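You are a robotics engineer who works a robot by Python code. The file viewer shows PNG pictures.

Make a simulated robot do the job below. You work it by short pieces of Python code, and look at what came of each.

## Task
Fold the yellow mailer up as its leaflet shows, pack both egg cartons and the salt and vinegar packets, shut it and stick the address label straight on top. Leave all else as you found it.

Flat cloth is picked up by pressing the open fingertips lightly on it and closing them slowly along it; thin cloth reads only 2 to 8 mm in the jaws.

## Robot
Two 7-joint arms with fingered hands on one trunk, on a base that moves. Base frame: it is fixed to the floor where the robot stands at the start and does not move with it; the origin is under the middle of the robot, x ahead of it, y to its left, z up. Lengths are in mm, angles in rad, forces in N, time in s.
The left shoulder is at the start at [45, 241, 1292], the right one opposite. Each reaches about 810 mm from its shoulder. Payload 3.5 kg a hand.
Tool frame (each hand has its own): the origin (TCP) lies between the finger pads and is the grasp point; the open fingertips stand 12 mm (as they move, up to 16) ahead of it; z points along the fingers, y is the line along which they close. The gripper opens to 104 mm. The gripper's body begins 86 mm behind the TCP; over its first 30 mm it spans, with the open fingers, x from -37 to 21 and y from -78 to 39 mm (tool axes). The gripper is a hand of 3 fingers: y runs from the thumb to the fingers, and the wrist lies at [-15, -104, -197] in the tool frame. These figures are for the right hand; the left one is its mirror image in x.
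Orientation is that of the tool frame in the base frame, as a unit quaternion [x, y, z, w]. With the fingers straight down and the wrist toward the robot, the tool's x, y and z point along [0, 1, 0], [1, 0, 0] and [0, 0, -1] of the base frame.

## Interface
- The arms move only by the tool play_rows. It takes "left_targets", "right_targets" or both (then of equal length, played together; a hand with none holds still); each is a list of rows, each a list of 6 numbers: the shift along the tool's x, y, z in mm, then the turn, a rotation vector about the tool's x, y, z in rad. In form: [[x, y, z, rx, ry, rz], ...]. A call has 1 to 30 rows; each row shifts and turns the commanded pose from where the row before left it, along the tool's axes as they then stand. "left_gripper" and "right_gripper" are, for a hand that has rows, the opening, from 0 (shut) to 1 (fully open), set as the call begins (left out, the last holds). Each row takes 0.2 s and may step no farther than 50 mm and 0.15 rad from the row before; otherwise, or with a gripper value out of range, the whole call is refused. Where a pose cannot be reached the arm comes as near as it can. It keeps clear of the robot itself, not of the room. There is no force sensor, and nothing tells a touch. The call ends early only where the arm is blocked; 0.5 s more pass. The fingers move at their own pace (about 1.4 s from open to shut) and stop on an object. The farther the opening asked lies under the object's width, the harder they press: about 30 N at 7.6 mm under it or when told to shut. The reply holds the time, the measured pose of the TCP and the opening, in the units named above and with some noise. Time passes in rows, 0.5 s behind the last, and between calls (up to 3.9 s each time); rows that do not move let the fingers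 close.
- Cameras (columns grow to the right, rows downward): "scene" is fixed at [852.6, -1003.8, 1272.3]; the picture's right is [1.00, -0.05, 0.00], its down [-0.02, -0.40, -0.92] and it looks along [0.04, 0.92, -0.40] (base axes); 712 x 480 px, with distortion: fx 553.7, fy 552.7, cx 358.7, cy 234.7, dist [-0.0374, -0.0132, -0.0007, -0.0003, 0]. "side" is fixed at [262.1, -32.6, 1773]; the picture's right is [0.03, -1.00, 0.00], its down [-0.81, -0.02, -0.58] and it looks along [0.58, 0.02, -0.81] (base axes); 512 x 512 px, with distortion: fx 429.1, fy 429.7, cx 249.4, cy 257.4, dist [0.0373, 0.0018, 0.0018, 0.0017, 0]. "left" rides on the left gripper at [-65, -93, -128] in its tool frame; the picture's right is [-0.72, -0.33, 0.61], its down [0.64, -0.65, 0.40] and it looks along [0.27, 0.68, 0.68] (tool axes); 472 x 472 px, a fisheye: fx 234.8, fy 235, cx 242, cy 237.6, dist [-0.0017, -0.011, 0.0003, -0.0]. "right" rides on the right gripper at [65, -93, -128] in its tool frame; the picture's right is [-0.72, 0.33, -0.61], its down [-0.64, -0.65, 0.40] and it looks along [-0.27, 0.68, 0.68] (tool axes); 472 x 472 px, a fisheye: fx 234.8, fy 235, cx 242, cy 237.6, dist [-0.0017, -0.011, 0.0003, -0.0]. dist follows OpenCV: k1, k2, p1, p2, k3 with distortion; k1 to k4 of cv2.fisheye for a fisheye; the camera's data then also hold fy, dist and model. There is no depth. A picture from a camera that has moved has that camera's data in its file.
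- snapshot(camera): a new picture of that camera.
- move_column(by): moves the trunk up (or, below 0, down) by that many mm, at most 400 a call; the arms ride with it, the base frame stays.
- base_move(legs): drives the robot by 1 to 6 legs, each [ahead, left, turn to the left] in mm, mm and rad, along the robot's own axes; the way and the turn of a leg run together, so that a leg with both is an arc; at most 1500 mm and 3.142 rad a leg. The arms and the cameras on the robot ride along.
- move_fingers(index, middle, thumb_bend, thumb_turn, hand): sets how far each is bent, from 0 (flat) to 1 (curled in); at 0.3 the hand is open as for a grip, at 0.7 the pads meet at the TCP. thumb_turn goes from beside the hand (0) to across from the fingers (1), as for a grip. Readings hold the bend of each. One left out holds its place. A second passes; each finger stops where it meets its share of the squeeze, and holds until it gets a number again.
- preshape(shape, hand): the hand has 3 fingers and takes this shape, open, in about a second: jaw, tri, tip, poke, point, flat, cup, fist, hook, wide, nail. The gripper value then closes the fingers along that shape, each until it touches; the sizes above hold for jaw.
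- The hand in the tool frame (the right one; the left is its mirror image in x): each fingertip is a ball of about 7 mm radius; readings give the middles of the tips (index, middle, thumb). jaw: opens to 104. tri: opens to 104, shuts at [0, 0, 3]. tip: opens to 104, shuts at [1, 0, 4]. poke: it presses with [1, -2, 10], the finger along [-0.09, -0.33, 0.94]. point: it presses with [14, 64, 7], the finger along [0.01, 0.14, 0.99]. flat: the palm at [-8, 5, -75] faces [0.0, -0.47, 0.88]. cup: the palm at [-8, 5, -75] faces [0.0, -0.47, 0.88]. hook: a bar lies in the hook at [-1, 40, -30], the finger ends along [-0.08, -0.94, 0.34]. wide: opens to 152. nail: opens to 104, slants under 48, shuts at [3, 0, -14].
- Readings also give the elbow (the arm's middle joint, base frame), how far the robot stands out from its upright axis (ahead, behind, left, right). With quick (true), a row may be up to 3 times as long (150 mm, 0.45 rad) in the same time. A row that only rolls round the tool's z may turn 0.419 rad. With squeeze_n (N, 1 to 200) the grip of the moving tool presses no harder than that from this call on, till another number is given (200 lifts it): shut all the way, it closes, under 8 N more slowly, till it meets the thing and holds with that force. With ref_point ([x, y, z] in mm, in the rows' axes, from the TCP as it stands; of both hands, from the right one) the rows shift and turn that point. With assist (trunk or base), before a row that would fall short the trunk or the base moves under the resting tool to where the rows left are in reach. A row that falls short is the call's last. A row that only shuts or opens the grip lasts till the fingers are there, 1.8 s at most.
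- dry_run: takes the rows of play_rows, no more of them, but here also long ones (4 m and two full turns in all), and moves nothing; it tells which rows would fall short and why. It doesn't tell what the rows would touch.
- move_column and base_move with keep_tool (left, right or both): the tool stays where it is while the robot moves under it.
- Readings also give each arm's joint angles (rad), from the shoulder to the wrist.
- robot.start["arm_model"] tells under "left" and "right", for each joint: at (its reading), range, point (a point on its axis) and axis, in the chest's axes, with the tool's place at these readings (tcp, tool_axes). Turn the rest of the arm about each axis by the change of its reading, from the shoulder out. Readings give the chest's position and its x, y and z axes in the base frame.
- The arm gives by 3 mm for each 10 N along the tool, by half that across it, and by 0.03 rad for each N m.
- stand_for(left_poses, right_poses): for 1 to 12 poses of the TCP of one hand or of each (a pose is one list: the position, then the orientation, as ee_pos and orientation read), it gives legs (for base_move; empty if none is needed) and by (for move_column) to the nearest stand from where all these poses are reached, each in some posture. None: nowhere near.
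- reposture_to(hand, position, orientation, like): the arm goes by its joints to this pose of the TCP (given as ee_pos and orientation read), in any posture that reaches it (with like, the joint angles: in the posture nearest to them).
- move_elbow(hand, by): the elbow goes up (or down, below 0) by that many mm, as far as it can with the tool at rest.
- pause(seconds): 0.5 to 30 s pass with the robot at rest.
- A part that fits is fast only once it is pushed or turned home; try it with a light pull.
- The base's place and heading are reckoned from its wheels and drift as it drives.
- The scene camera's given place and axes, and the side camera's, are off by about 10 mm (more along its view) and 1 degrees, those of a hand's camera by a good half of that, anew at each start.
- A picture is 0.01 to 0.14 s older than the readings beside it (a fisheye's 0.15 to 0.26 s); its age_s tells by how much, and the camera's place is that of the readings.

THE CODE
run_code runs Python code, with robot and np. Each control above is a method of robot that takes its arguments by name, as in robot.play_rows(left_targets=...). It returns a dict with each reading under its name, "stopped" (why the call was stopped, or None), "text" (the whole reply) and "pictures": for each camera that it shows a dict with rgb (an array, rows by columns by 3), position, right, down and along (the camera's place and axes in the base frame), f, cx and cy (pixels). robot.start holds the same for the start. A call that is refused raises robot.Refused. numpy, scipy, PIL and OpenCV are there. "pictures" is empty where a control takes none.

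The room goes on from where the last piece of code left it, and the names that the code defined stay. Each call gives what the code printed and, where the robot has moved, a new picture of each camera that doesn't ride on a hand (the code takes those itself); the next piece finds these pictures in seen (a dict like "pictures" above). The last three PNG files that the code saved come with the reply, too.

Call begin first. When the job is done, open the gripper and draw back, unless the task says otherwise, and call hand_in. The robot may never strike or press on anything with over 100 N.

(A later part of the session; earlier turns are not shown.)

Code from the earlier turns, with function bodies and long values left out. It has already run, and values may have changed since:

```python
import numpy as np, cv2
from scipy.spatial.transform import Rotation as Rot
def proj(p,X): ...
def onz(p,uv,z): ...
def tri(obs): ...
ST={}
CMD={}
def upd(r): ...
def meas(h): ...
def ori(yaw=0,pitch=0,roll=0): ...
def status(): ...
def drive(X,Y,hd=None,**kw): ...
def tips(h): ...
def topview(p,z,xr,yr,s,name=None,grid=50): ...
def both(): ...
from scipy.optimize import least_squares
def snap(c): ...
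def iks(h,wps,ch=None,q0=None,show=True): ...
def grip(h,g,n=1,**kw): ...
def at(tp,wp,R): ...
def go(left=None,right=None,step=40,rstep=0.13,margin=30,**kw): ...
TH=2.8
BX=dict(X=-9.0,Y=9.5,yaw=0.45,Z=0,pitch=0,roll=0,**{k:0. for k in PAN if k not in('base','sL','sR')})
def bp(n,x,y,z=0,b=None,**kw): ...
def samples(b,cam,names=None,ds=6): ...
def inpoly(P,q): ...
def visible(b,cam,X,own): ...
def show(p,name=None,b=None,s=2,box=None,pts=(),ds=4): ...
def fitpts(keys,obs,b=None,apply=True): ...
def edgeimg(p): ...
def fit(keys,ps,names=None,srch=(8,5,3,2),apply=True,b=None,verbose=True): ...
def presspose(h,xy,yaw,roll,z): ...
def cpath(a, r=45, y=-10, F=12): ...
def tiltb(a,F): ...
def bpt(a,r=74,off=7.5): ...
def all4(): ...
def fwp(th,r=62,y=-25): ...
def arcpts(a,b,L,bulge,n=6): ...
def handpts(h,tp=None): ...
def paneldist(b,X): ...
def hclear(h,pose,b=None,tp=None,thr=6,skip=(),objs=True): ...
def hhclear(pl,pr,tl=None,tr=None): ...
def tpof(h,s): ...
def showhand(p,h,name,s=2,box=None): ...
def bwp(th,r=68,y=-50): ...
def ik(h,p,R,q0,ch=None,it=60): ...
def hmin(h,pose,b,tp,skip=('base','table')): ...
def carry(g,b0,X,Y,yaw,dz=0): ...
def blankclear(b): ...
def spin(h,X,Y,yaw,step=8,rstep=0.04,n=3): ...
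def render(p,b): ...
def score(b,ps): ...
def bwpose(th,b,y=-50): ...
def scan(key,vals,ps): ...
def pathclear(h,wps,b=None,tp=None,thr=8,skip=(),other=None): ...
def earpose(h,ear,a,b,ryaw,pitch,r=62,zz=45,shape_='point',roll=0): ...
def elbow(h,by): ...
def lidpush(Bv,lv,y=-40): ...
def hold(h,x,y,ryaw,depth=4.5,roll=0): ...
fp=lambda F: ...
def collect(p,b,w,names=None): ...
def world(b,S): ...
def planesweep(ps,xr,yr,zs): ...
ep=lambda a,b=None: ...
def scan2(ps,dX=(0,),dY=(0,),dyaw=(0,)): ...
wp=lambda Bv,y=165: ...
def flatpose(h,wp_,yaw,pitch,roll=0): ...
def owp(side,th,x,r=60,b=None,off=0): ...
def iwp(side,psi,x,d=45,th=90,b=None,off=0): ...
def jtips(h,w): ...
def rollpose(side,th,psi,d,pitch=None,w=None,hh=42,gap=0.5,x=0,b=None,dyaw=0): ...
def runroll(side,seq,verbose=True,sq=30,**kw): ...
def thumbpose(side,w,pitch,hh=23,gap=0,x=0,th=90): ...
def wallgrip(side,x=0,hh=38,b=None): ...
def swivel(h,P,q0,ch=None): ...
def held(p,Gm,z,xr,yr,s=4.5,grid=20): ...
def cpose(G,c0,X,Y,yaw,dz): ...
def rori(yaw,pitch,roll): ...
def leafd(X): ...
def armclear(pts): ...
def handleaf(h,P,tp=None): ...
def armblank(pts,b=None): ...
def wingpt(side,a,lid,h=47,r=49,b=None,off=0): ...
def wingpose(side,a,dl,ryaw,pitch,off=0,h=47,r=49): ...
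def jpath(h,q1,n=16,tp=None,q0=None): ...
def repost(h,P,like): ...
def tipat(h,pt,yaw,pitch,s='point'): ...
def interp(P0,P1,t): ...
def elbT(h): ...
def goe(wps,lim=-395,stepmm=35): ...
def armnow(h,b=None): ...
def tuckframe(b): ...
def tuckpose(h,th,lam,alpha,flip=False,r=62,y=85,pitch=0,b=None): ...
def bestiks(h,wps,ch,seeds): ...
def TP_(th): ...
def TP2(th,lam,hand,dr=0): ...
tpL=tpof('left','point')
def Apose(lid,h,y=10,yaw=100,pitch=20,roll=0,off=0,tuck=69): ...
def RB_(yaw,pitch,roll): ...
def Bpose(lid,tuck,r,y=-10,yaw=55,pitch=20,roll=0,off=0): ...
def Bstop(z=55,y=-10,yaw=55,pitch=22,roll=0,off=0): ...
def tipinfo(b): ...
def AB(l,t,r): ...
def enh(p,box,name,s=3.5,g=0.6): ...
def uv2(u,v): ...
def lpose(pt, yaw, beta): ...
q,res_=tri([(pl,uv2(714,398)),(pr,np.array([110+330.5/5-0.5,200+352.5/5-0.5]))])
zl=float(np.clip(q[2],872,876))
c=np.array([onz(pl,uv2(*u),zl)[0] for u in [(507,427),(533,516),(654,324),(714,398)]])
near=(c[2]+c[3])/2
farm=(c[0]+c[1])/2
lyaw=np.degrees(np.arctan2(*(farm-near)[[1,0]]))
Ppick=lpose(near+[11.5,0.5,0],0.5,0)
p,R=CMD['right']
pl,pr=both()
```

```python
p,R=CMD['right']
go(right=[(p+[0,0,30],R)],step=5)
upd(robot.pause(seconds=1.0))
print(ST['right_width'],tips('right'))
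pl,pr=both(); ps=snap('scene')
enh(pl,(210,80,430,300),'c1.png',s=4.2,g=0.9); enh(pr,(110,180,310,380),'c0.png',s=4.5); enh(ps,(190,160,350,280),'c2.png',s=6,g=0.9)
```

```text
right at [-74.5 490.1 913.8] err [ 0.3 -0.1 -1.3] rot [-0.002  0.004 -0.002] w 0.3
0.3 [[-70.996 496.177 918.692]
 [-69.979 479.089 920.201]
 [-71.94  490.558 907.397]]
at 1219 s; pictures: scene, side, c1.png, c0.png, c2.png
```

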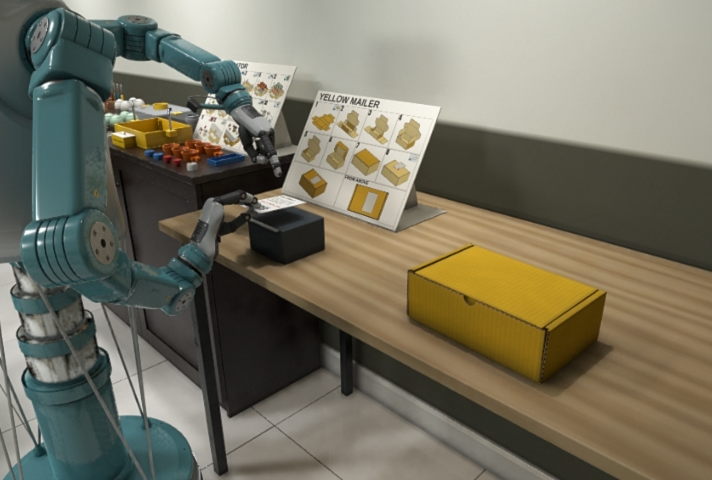

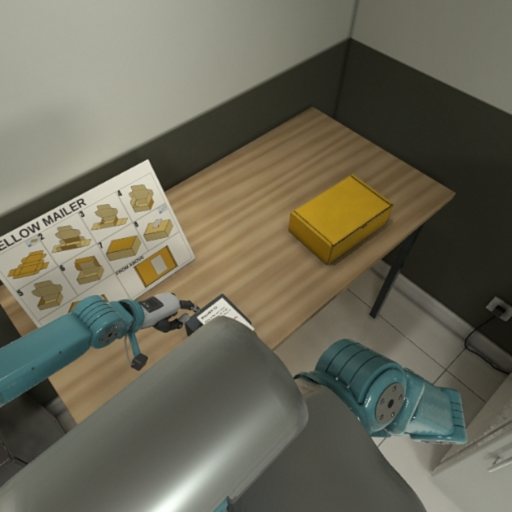

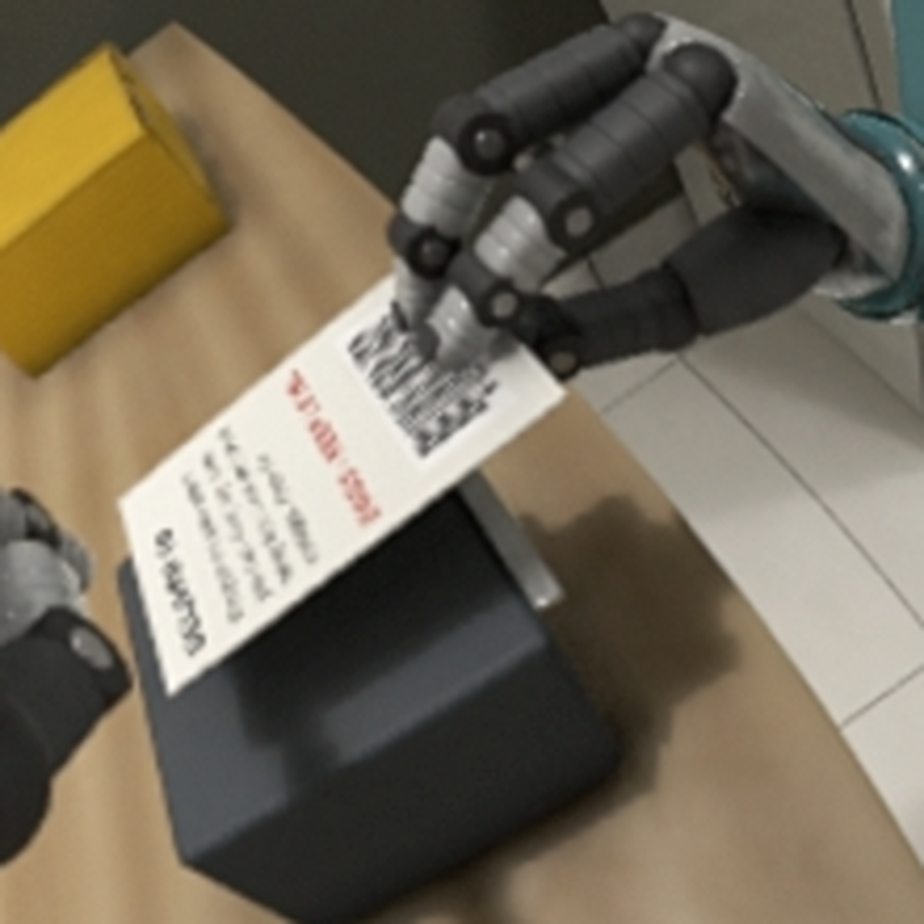

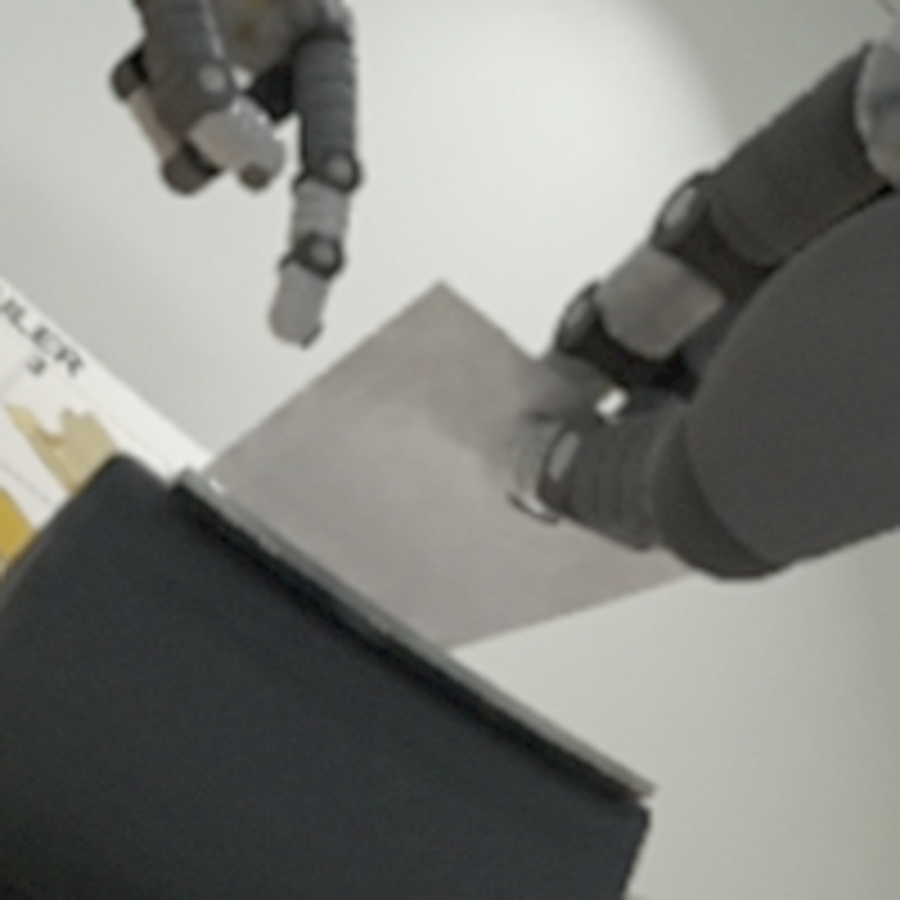

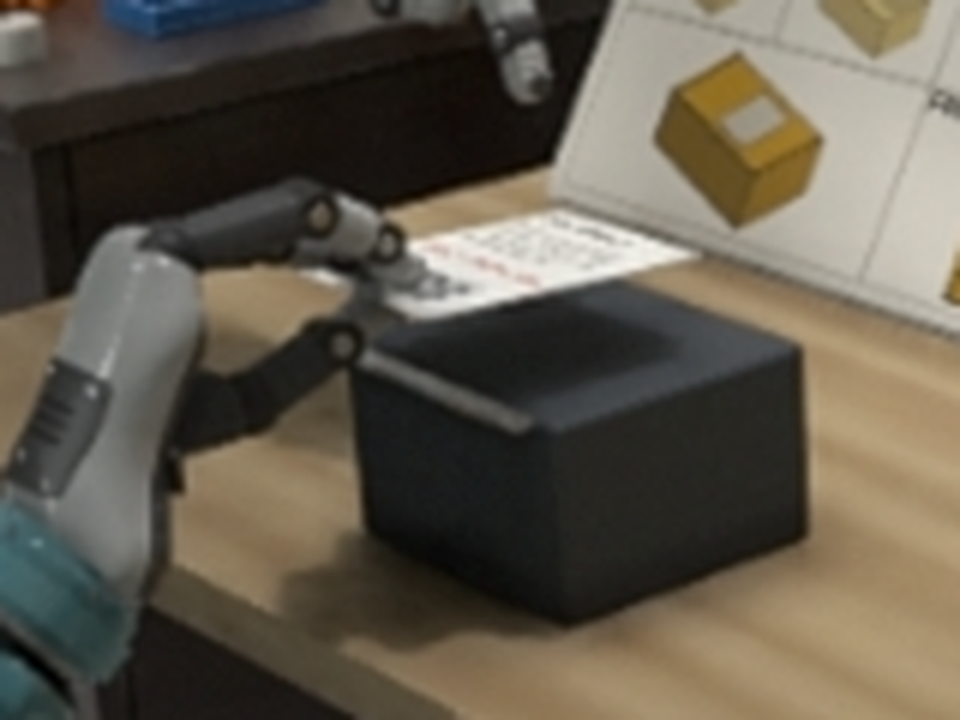

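```python
p,R=CMD['left']
go(left=[(p+[0,25,65],R)],check=True,step=25)
p,R=CMD['right']
go(right=[(p+[0,0,45],R)],check=True,step=10)
upd(robot.pause(seconds=1.0))
pl,pr=both(); Gh=meas('right')
enh(pl,(210,80,430,300),'c1.png',s=4.2,g=0.9); enh(pr,(110,180,310,380),'c0.png',s=4.5); status()
```

```text
left at [  22.3  620.2 1014.9] err [-0.2 -0.3 -0.7] rot [0. 0. 0.] w 0.2
right at [-75.8 491.  960. ] err [-1.   0.8 -0.1] rot [-0.002  0.005  0.001] w 0.3
t 1223.7 robot -409 744 0.3 chest [-368.  747. 1225.]
left [  22.   620.4 1015.1] z [ 0.02 -0.09 -1.  ] y [ 0.17 -0.98  0.09] w 0.2 elb [ -48. 1011. 1253.] q [1.805, 0.164, -1.78, 1.632, 1.632, -0.644, 0.07]
right [-75.5 491.4 959.8] z [ 1.    0.01 -0.  ] y [0. 0. 1.] w 0.3 elb [-456.  327. 1006.] q [-0.466, 0.675, -0.492, 1.939, 0.785, 1.278, -0.634]
at 1224 s; pictures: scene, side, c1.png, c0.png
```

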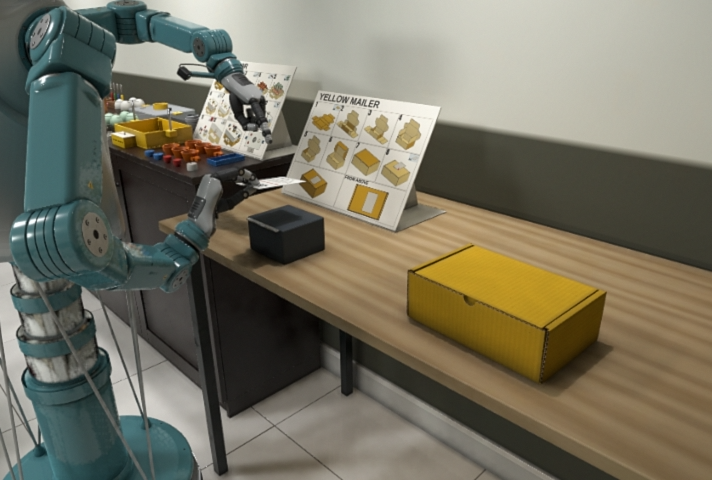

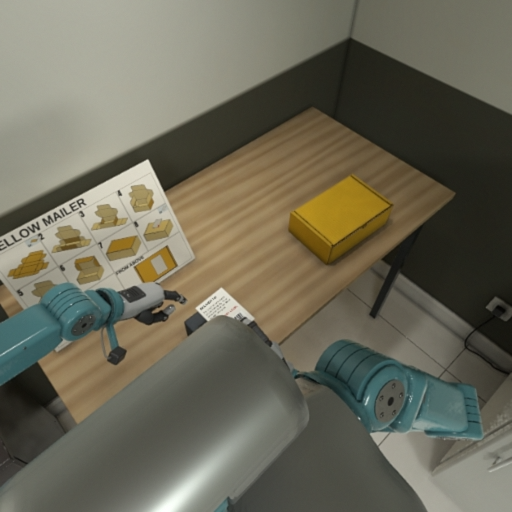

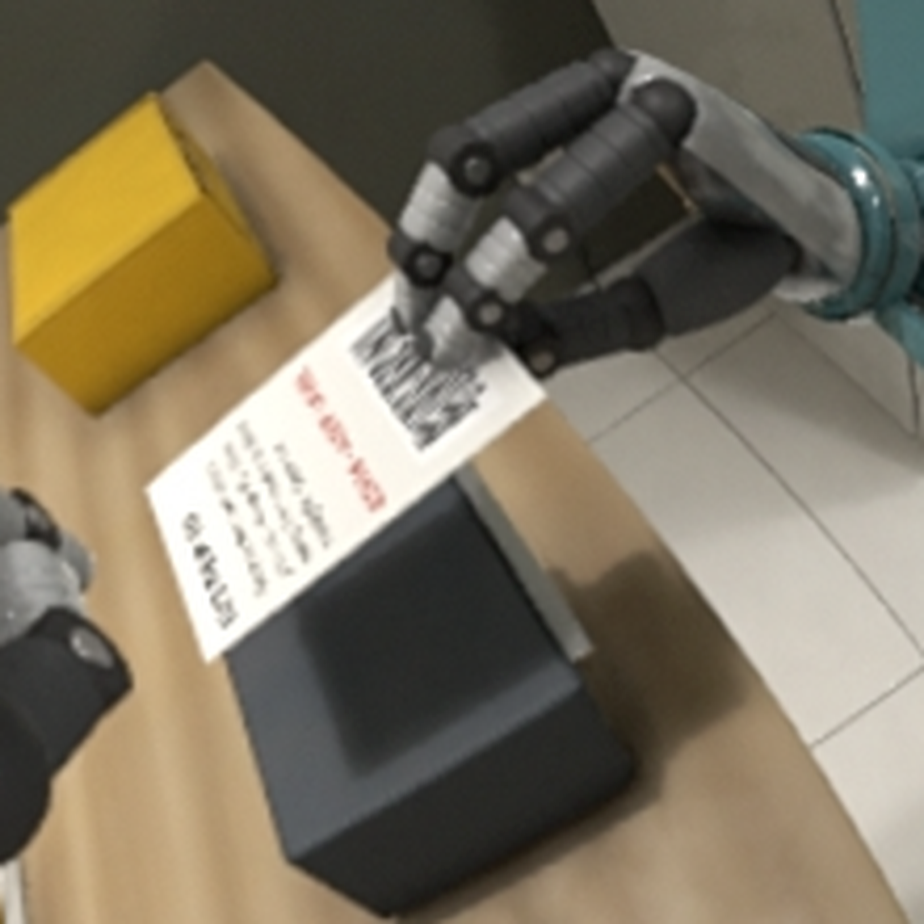

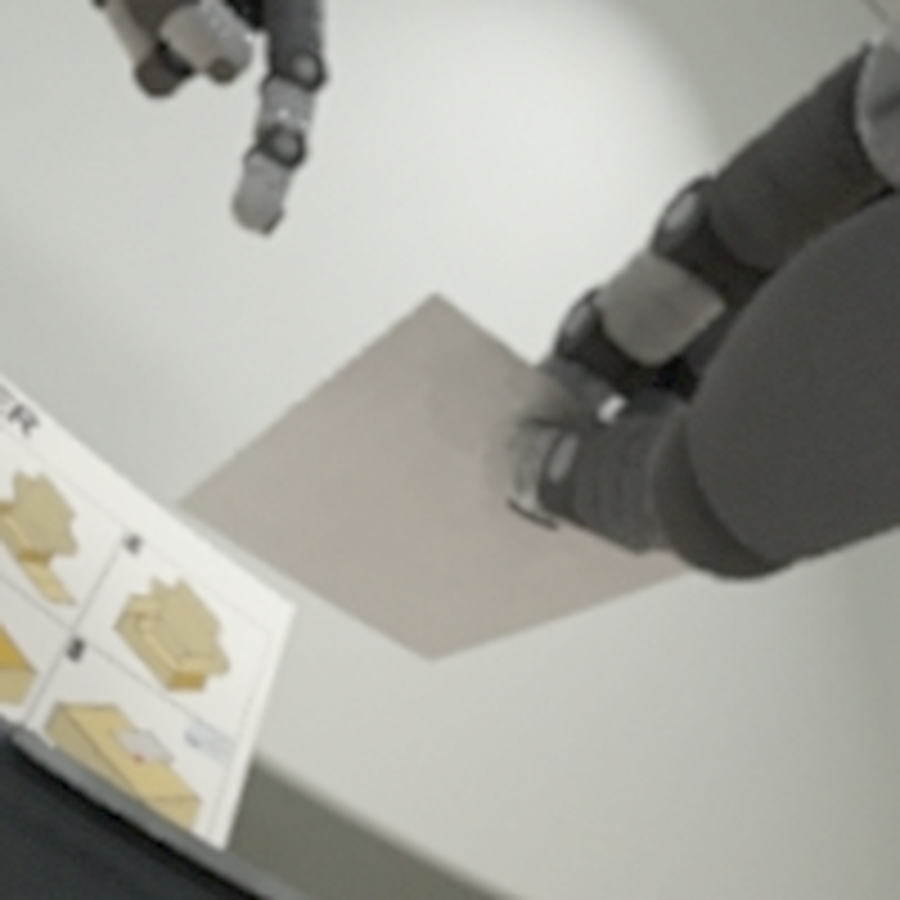

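```python
def cuv(u,v,box,s): return np.array([box[0]+(u+0.5)/s-0.5,box[1]+(v+0.5)/s-0.5])
def labelfit(obs,G,x0=None):
    # obs: list of (pic, corner name, uv); label frame: x along its length (near->far), y left, z up
    Lc={'nl':(0,38.1,0),'nr':(0,-38.1,0),'fl':(114.6,38.1,0),'fr':(114.6,-38.1,0)}
    R0=Rot.from_matrix(np.array([[0,1,0],[0,0,1],[1,0,0]],float))  # label->tool
    def model(x): 
        Rl=R0*Rot.from_rotvec(x[3:]); return {k:x[:3]+Rl.apply(v) for k,v in Lc.items()}
    def r(x):
        m=model(x); out=[]
        for p,k,uv in obs: out+=list(np.ravel(proj(p,(G[0]+G[1].apply(m[k]))[None])[0])[:2]-uv)
        return np.r_[out,(x[1]-0)*0.3]
    s=least_squares(r,np.array([0,0,-7.5,0,0,0.]) if x0 is None else x0)
    print('near-edge mid (tool)',s.x[:3].round(1),'roll,pitch,yaw deg',np.degrees(s.x[3:]).round(1),'res',s.fun.round(1))
    return s.x,model(s.x)
bl_,br_=(210,80),(110,180)
obs=[(pl,'fr',cuv(145,490,bl_,4.2)),(pl,'fl',cuv(207,661,bl_,4.2)),(pl,'nl',cuv(547,392,bl_,4.2)),(pr,'fr',cuv(433,661,br_,4.5)),(pr,'fl',cuv(174,506,br_,4.5)),(pr,'nl',cuv(435,292,br_,4.5))]
for i in range(3):
    q,rs=tri([(obs[i][0],obs[i][2]),(obs[i+3][0],obs[i+3][2])]); print(obs[i][1],q.round(1),Gh[1].inv().apply(q-Gh[0]).round(1),rs)
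print(np.shape(proj(pl,np.array([[0,500,900.]]))))
LX,LM=labelfit(obs,Gh); print({k:v.round(1) for k,v in LM.items()})
```

```text
fr [ 31.6 452.9 951.9] [-39.4  -7.6 106.7] [0.4, 0.4]
fl [ 29.3 528.4 945.9] [ 36.2 -13.5 105.2] [0.3, 0.3]
nl [-84.6 526.6 956.3] [35.3 -3.4 -8.8] [0.5, 0.5]
(1, 2)
near-edge mid (tool) [-2.6 -0.6 -8.2] roll,pitch,yaw deg [-4.5  5.   0.7] res [-0.  -0.5 -0.1  0.4 -0.   0.6 -0.1  0.1  0.1 -0.   0.5 -0.1 -0.2]
{'nl': array([35.3, -3.6, -8.8]), 'nr': array([-40.6,   2.4,  -7.6]), 'fl': array([ 36.3, -13.5, 105.4]), 'fr': array([-39.7,  -7.5, 106.6])}
at 1224 s; pictures: none, as the robot has not moved
```

```python
drive(-385,480,0)
drive(-345,245,0)
upd(robot.pause(seconds=1.0))
status()
pl,pr=both()
r_=fit(['X','Y','yaw'],[pl,pr],apply=False,srch=(12,8,5,3,2))
b=dict(BX,**r_)
G=meas('right'); cs=np.array([G[0]+G[1].apply(v) for v in LM.values()])
show(pl,'pl.png',b,pts=cs); show(pr,'pr.png',b,pts=cs)
```

```text
t 1229.0 robot -350 250 0.9 chest [-309.  249. 1225.]
left [  82.   125.9 1015. ] z [ 0.02 -0.08 -1.  ] y [ 0.18 -0.98  0.09] w 0.2 elb [  11.  513. 1253.] q [1.805, 0.164, -1.78, 1.632, 1.632, -0.644, 0.07]
right [-13.8  -5.  960.9] z [ 1.    0.02 -0.  ] y [0. 0. 1.] w 0.3 elb [-397. -170. 1005.] q [-0.466, 0.675, -0.492, 1.939, 0.785, 1.278, -0.634]
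{'X': 50.3, 'Y': 8.3, 'yaw': -2.5} n 462 med 0.77
at 1230 s; pictures: scene, side, pl.png, pr.png
```

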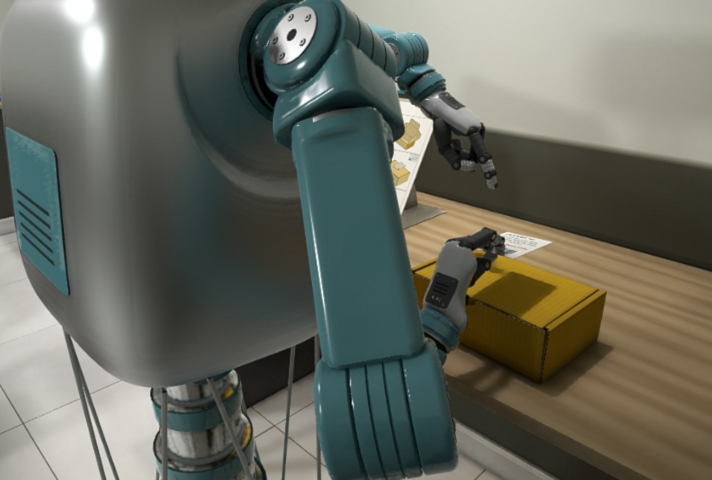

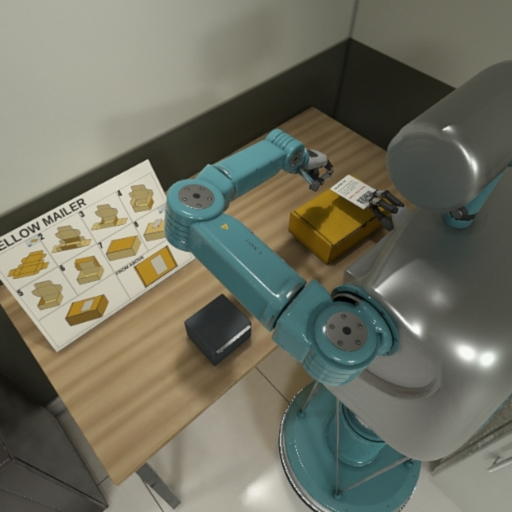

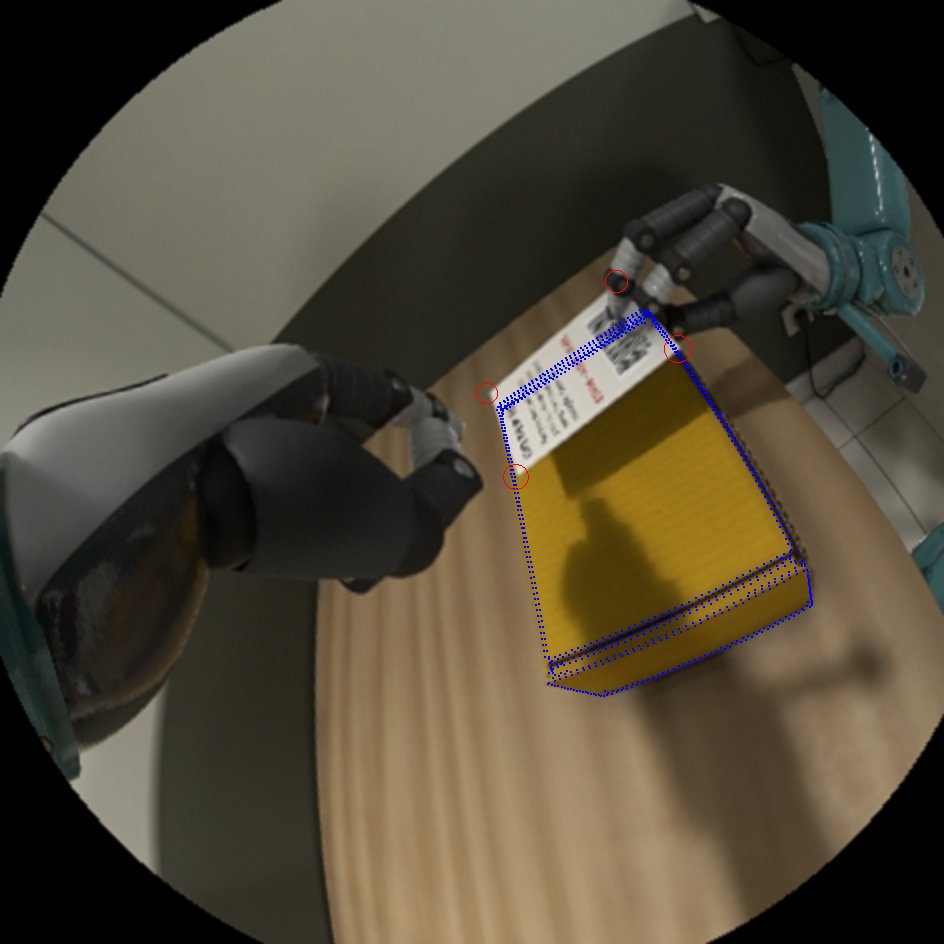

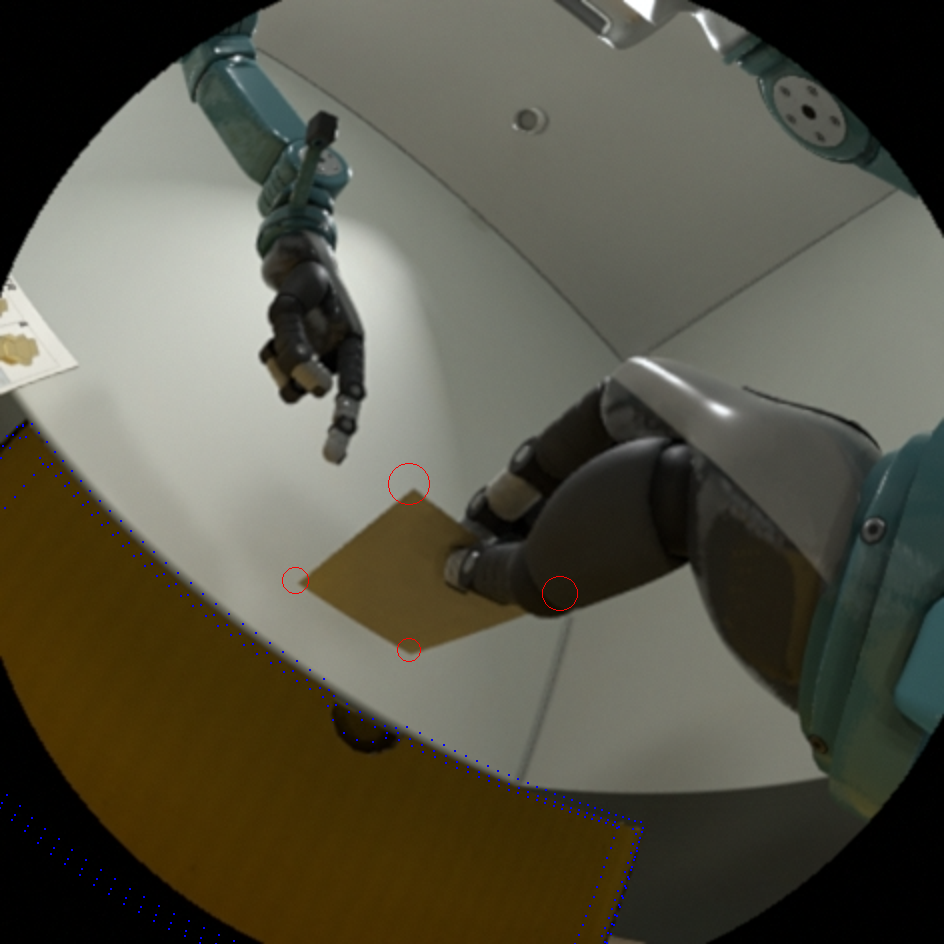

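```python
BX.update(X=50.0,Y=8.2,yaw=-2.5)
obs=[(pl,'fr',uv2(487,394)),(pl,'fl',uv2(517,477)),(pl,'nl',uv2(678,350)),(pr,'fr',uv2(411,654)),(pr,'fl',uv2(299,583)),(pr,'nl',uv2(414,488))]
LX2,LM2=labelfit(obs,G,LX)
R0l=Rot.from_matrix(np.array([[0,1,0],[0,0,1],[1,0,0]],float))
def boxpt(x,y,z): return np.array([BX['X'],BX['Y'],0])+Rot.from_euler('z',BX['yaw'],degrees=True).apply([x,y,0])+[0,0,z]
ZL=bp('lid',183,-19.5,-TH)[2]; print('lid top near hinge',ZL,'front',bp('lid',300,-19.5,-TH)[2])
def placepose(beta,over=0,dz=0,LXv=None,dx=0,dy=0,dyaw=0):
    x=LX2 if LXv is None else LXv
    Rl=Rot.from_euler('z',BX['yaw']+dyaw,degrees=True)*Rot.from_euler('y',beta,degrees=True)   # label in T
    far=boxpt(57.3+dx,-19.5+dy,ZL+0.3+dz); nearm=far-Rl.apply([114.6,0,0])
    Rlt=R0l*Rot.from_rotvec(x[3:]); R=Rl*Rlt.inv(); p=nearm-R.apply(x[:3])
    c=p+R.apply([0,0,4.0]); Ro=Rot.from_rotvec(Rl.apply([0,1,0])*np.radians(over)); R=Ro*R
    return (c-R.apply([0,0,4.0]),R)
for be,ov in [(24,0),(21,0),(17,8),(14,14),(12,20)]:
    P=placepose(be,ov); r=iks('right',[P],show=False)[0]
    print(be,ov,P[0].round(1),P[1].apply([0,0,1]).round(2),int(r[1]),r[0].round(2),r[2][3].round(),hclear('right',P,BX,jtips('right',0.5),14),'| open:',hclear('right',P,BX,jtips('right',12),8))
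for yw,pt in [(75,8),(65,8),(80,12)]:
    Pl=at(tpL[0],boxpt(48,-19.5,ZL+2.4+7.2),ori(BX['yaw']-yw,pt)); r=iks('left',[Pl],show=False)[0]
    print(yw,Pl[0].round(),int(r[1]),r[0].round(2),hhclear(Pl,placepose(14,14),tpL,jtips('right',12)),hclear('left',Pl,BX,tpL,20))
```

```text
near-edge mid (tool) [-4.5 -1.9 -8.6] roll,pitch,yaw deg [-4.   5.   0.7] res [ 0.5 -0.6 -0.3 -1.1 -0.3 -1.5 -0.5 -0.3 -1.2  0.2 -0.9  0.3 -0.6]
lid top near hinge 886.3995681140773 front 884.3576365609151
24 0 [ 10.8  -5.3 932.5] [ 0.94 -0.06 -0.33] 0 [-0.48  0.7  -0.51  2.12  1.19  1.06 -0.93] [-398. -175. 1009.]  | open: 
21 0 [  8.6  -5.3 927.5] [ 0.96 -0.06 -0.28] 0 [-0.47  0.67 -0.52  2.05  1.1   1.1  -0.85] [-397. -169. 1004.] thumb~F:14 | open: 
17 8 [  6.1  -5.1 921.1] [ 0.94 -0.06 -0.34] 0 [-0.48  0.69 -0.53  2.09  1.18  1.07 -0.91] [-399. -175. 1009.] thumb~F:10 thumb~lid:11 thumb~tuck:13 | open: thumb~F:7 thumb~lid:7
14 14 [  4.6  -5.1 916.1] [ 0.92 -0.06 -0.39] 0 [-0.5   0.71 -0.53  2.13  1.24  1.05 -0.96] [-400. -178. 1013.] thumb~F:8 thumb~lid:8 thumb~tuck:10 thumb_d~lid:10 | open: thumb~lid:3 thumb~F:4 thumb~tuck:5 thumb_d~lid:6
12 20 [  3.8  -5.  912.9] [ 0.89 -0.05 -0.45] 0 [-0.52  0.73 -0.52  2.18  1.34  1.01 -1.04] [-402. -182. 1018.] thumb~lid:6 thumb~F:7 thumb_d~lid:8 thumb~tuck:9 thumb_tip~lid:12 | open: thumb~F:2 thumb~lid:2 thumb_d~lid:4 thumb~tuck:4 thumb_tip~lid:7
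75 [ 96.  51. 887.] 0 [ 1.27 -0.08 -1.55  1.22  1.23 -0.7  -0.08] (61, 'thumb_tip', 'index_tip') index_tip~lid:3 index_d~lid:14
65 [ 85.  50. 887.] 0 [ 1.26 -0.06 -1.58  1.36  0.9  -0.74  0.36] (54, 'thumb_d', 'index_tip') index_tip~lid:3 index_d~lid:14
80 [102.  50. 883.] 0 [ 1.24 -0.07 -1.52  1.15  1.41 -0.64 -0.37] (64, 'thumb_tip', 'index_tip') index_tip~lid:3 index_d~lid:13 thumb~lid:18 thumb_d~lid:19
at 1230 s; pictures: none, as the robot has not moved
```

```python
Ph=placepose(21,0,15)
Rw=[(Ph[0]+[0,0,18],interp(CMD['right'],Ph,0.6)[1]),Ph]
pathclear('right',Rw,tp=jtips('right',0.5),thr=25)
go(right=Rw,check=True,step=12,rstep=0.06)
RLp=ori(BX['yaw']-75,8)
Pl=at(tpL[0],boxpt(48,-19.5,ZL+60),RLp)
pathclear('left',[Pl],tp=tpL,thr=40)
go(left=[Pl],check=True,step=25)
upd(robot.pause(seconds=1.0))
pl,pr=both(); G=meas('right')
r_=fit(['X','Y','yaw'],[pl,pr],apply=False)
b=dict(BX,**r_)
show(pl,'pl.png',b); enh(pl,(190,110,410,330),'c1.png',s=4.2,g=0.9); enh(pr,(110,180,310,380),'c0.png',s=4.5)
```

```text
right path: [] other hand (92, 'index_tip', 'index_d')
right at [ 10.2  -5.1 940.8] err [ 1.6  0.2 -1.7] rot [ 0.    -0.003 -0.   ] w 0.3
left path: [] other hand (63, 'thumb_tip', 'index_tip')
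left at [ 95.4  50.7 938.1] err [-0.9 -0.2  0.4] rot [ 0.002  0.002 -0.001] w 0.2
{'X': 51.9, 'Y': 7.3, 'yaw': -2.1} n 782 med 0.75
at 1235 s; pictures: scene, side, pl.png, c1.png, c0.png
```

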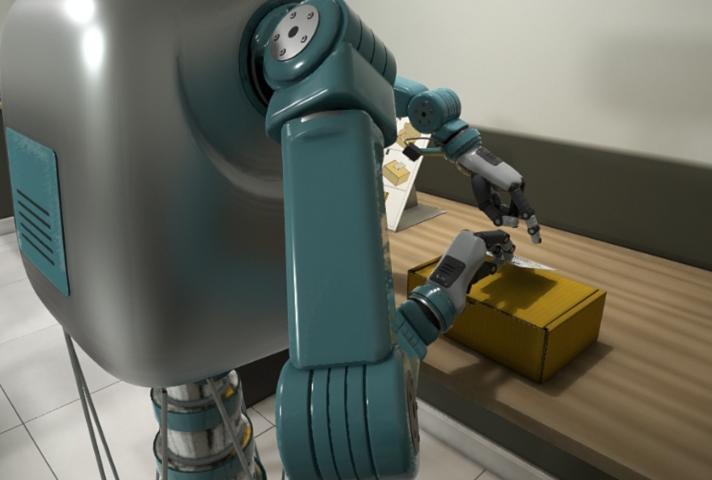

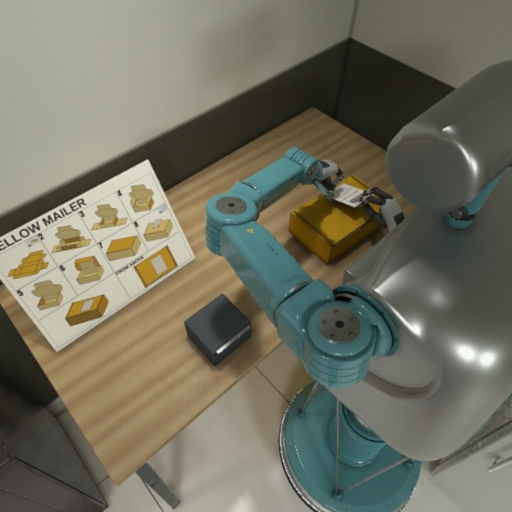

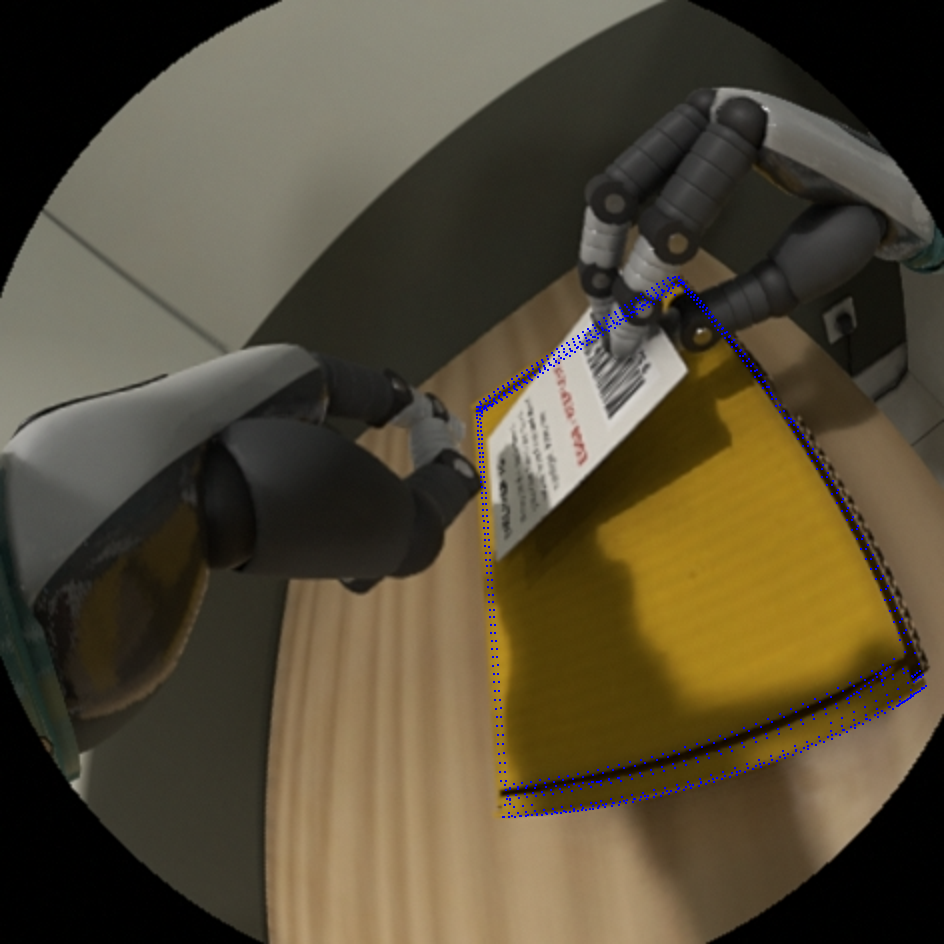

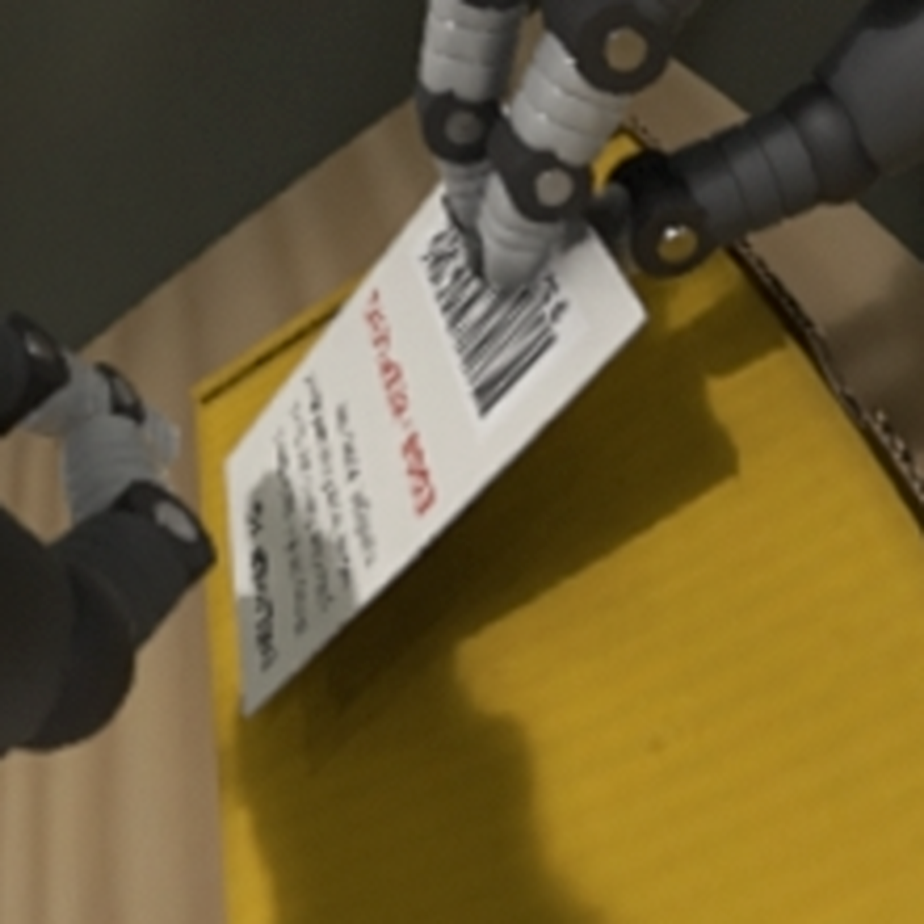

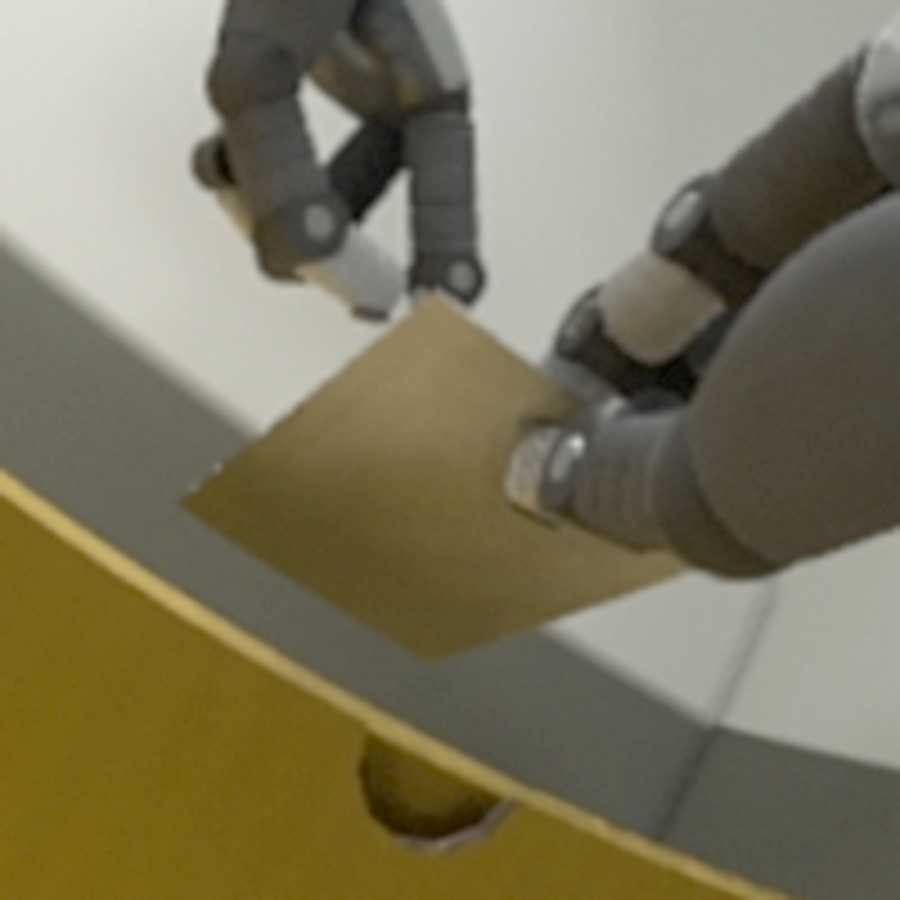

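```python
bl_,br_=(190,110),(110,180)
obs=[(pl,'fr',cuv(225,464,bl_,4.2)),(pl,'fl',cuv(247,716,bl_,4.2)),(pl,'nl',cuv(648,318,bl_,4.2)),(pr,'fr',cuv(432,661,br_,4.5)),(pr,'fl',cuv(177,504,br_,4.5)),(pr,'nl',cuv(435,292,br_,4.5))]
LX3,LM3=labelfit(obs,G,LX)
print({k:(G[0]+G[1].apply(v)).round(1) for k,v in LM3.items()})
# box corners on the top plane, from the left picture
cor={'back-right':uv2(476,404),'back-left':uv2(500,817),'front-left':uv2(927,680),'front-right':uv2(681,276),'gap back-left':uv2(502,793),'gap front-left':uv2(905,660),'gap back-right':uv2(479,412)}
for k,u in cor.items(): print(k,onz(pl,u,886.5).round(1))
topview(pl,886.5,(-60,160),(-150,160),3.2,'top.png',grid=20)
```

```text
near-edge mid (tool) [-3.8  0.6 -9.1] roll,pitch,yaw deg [-4.2  5.   0.5] res [ 0.2 -0.  -0.4  0.6  0.2 -0.1  0.3 -0.1  0.2  0.3  0.1  0.   0.2]
{'nl': array([  2.8,  29.6, 943.6]), 'nr': array([ -0.6, -46.5, 944. ]), 'fl': array([110. ,  24.6, 903.2]), 'fr': array([106.6, -51.5, 903.6])}
back-right [[ 123.7 -116.4  886.5]]
back-left [[134.1 130.  886.5]]
front-left [[-23.9 134.4 886.5]]
front-right [[ -33.3 -104.1  886.5]]
gap back-left [[131.9 119.8 886.5]]
gap front-left [[-19.5 124.7 886.5]]
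gap back-right [[ 122.  -106.1  886.5]]
at 1235 s; pictures: top.png
```

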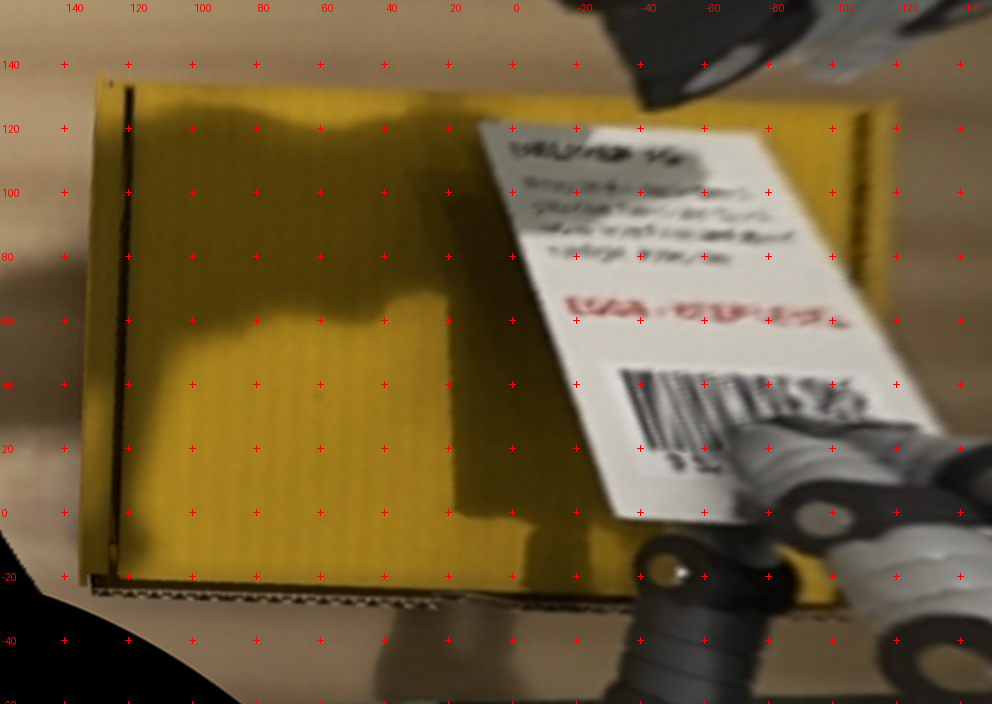

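```python
BX.update(X=52.0,Y=8.2,yaw=-2.0)
err=G[0]-CMD['right'][0]; errc=err*[0.7,0.7,0.7]; print(err)
def PP(beta,over=0,dz=0):
    P=placepose(beta,over,dz,LXv=LX3); return (P[0]-errc,P[1])
go(right=[PP(21,0,6),PP(21,0,0)],check=True,step=4,rstep=0.04)
pl,pr=both(); enh(pr,(110,180,310,380),'c2.png',s=4.5)
go(right=[PP(19,4),PP(17,8),PP(15,12)],check=True,step=3,rstep=0.03)
upd(robot.pause(seconds=0.5))
pl,pr=both(); G=meas('right'); print(tips('right'))
enh(pl,(190,110,410,330),'c1.png',s=4.2,g=0.9); enh(pr,(110,180,310,380),'c0.png',s=4.5)
```

```text
[ 1.44   0.152 -1.46 ]
right at [ 10.5  -8.2 923.3] err [ 1.1 -2.  -2.6] rot [0.002 0.002 0.001] w 0.3
right at [  6.4  -5.8 915.1] err [ 0.1  0.3 -1.2] rot [-0.002  0.001 -0.001] w 0.3
[[ 11.787   0.454 918.234]
 [ 11.909 -17.573 918.813]
 [  7.161  -5.247 907.027]]
at 1240 s; pictures: scene, side, c2.png, c1.png, c0.png
```

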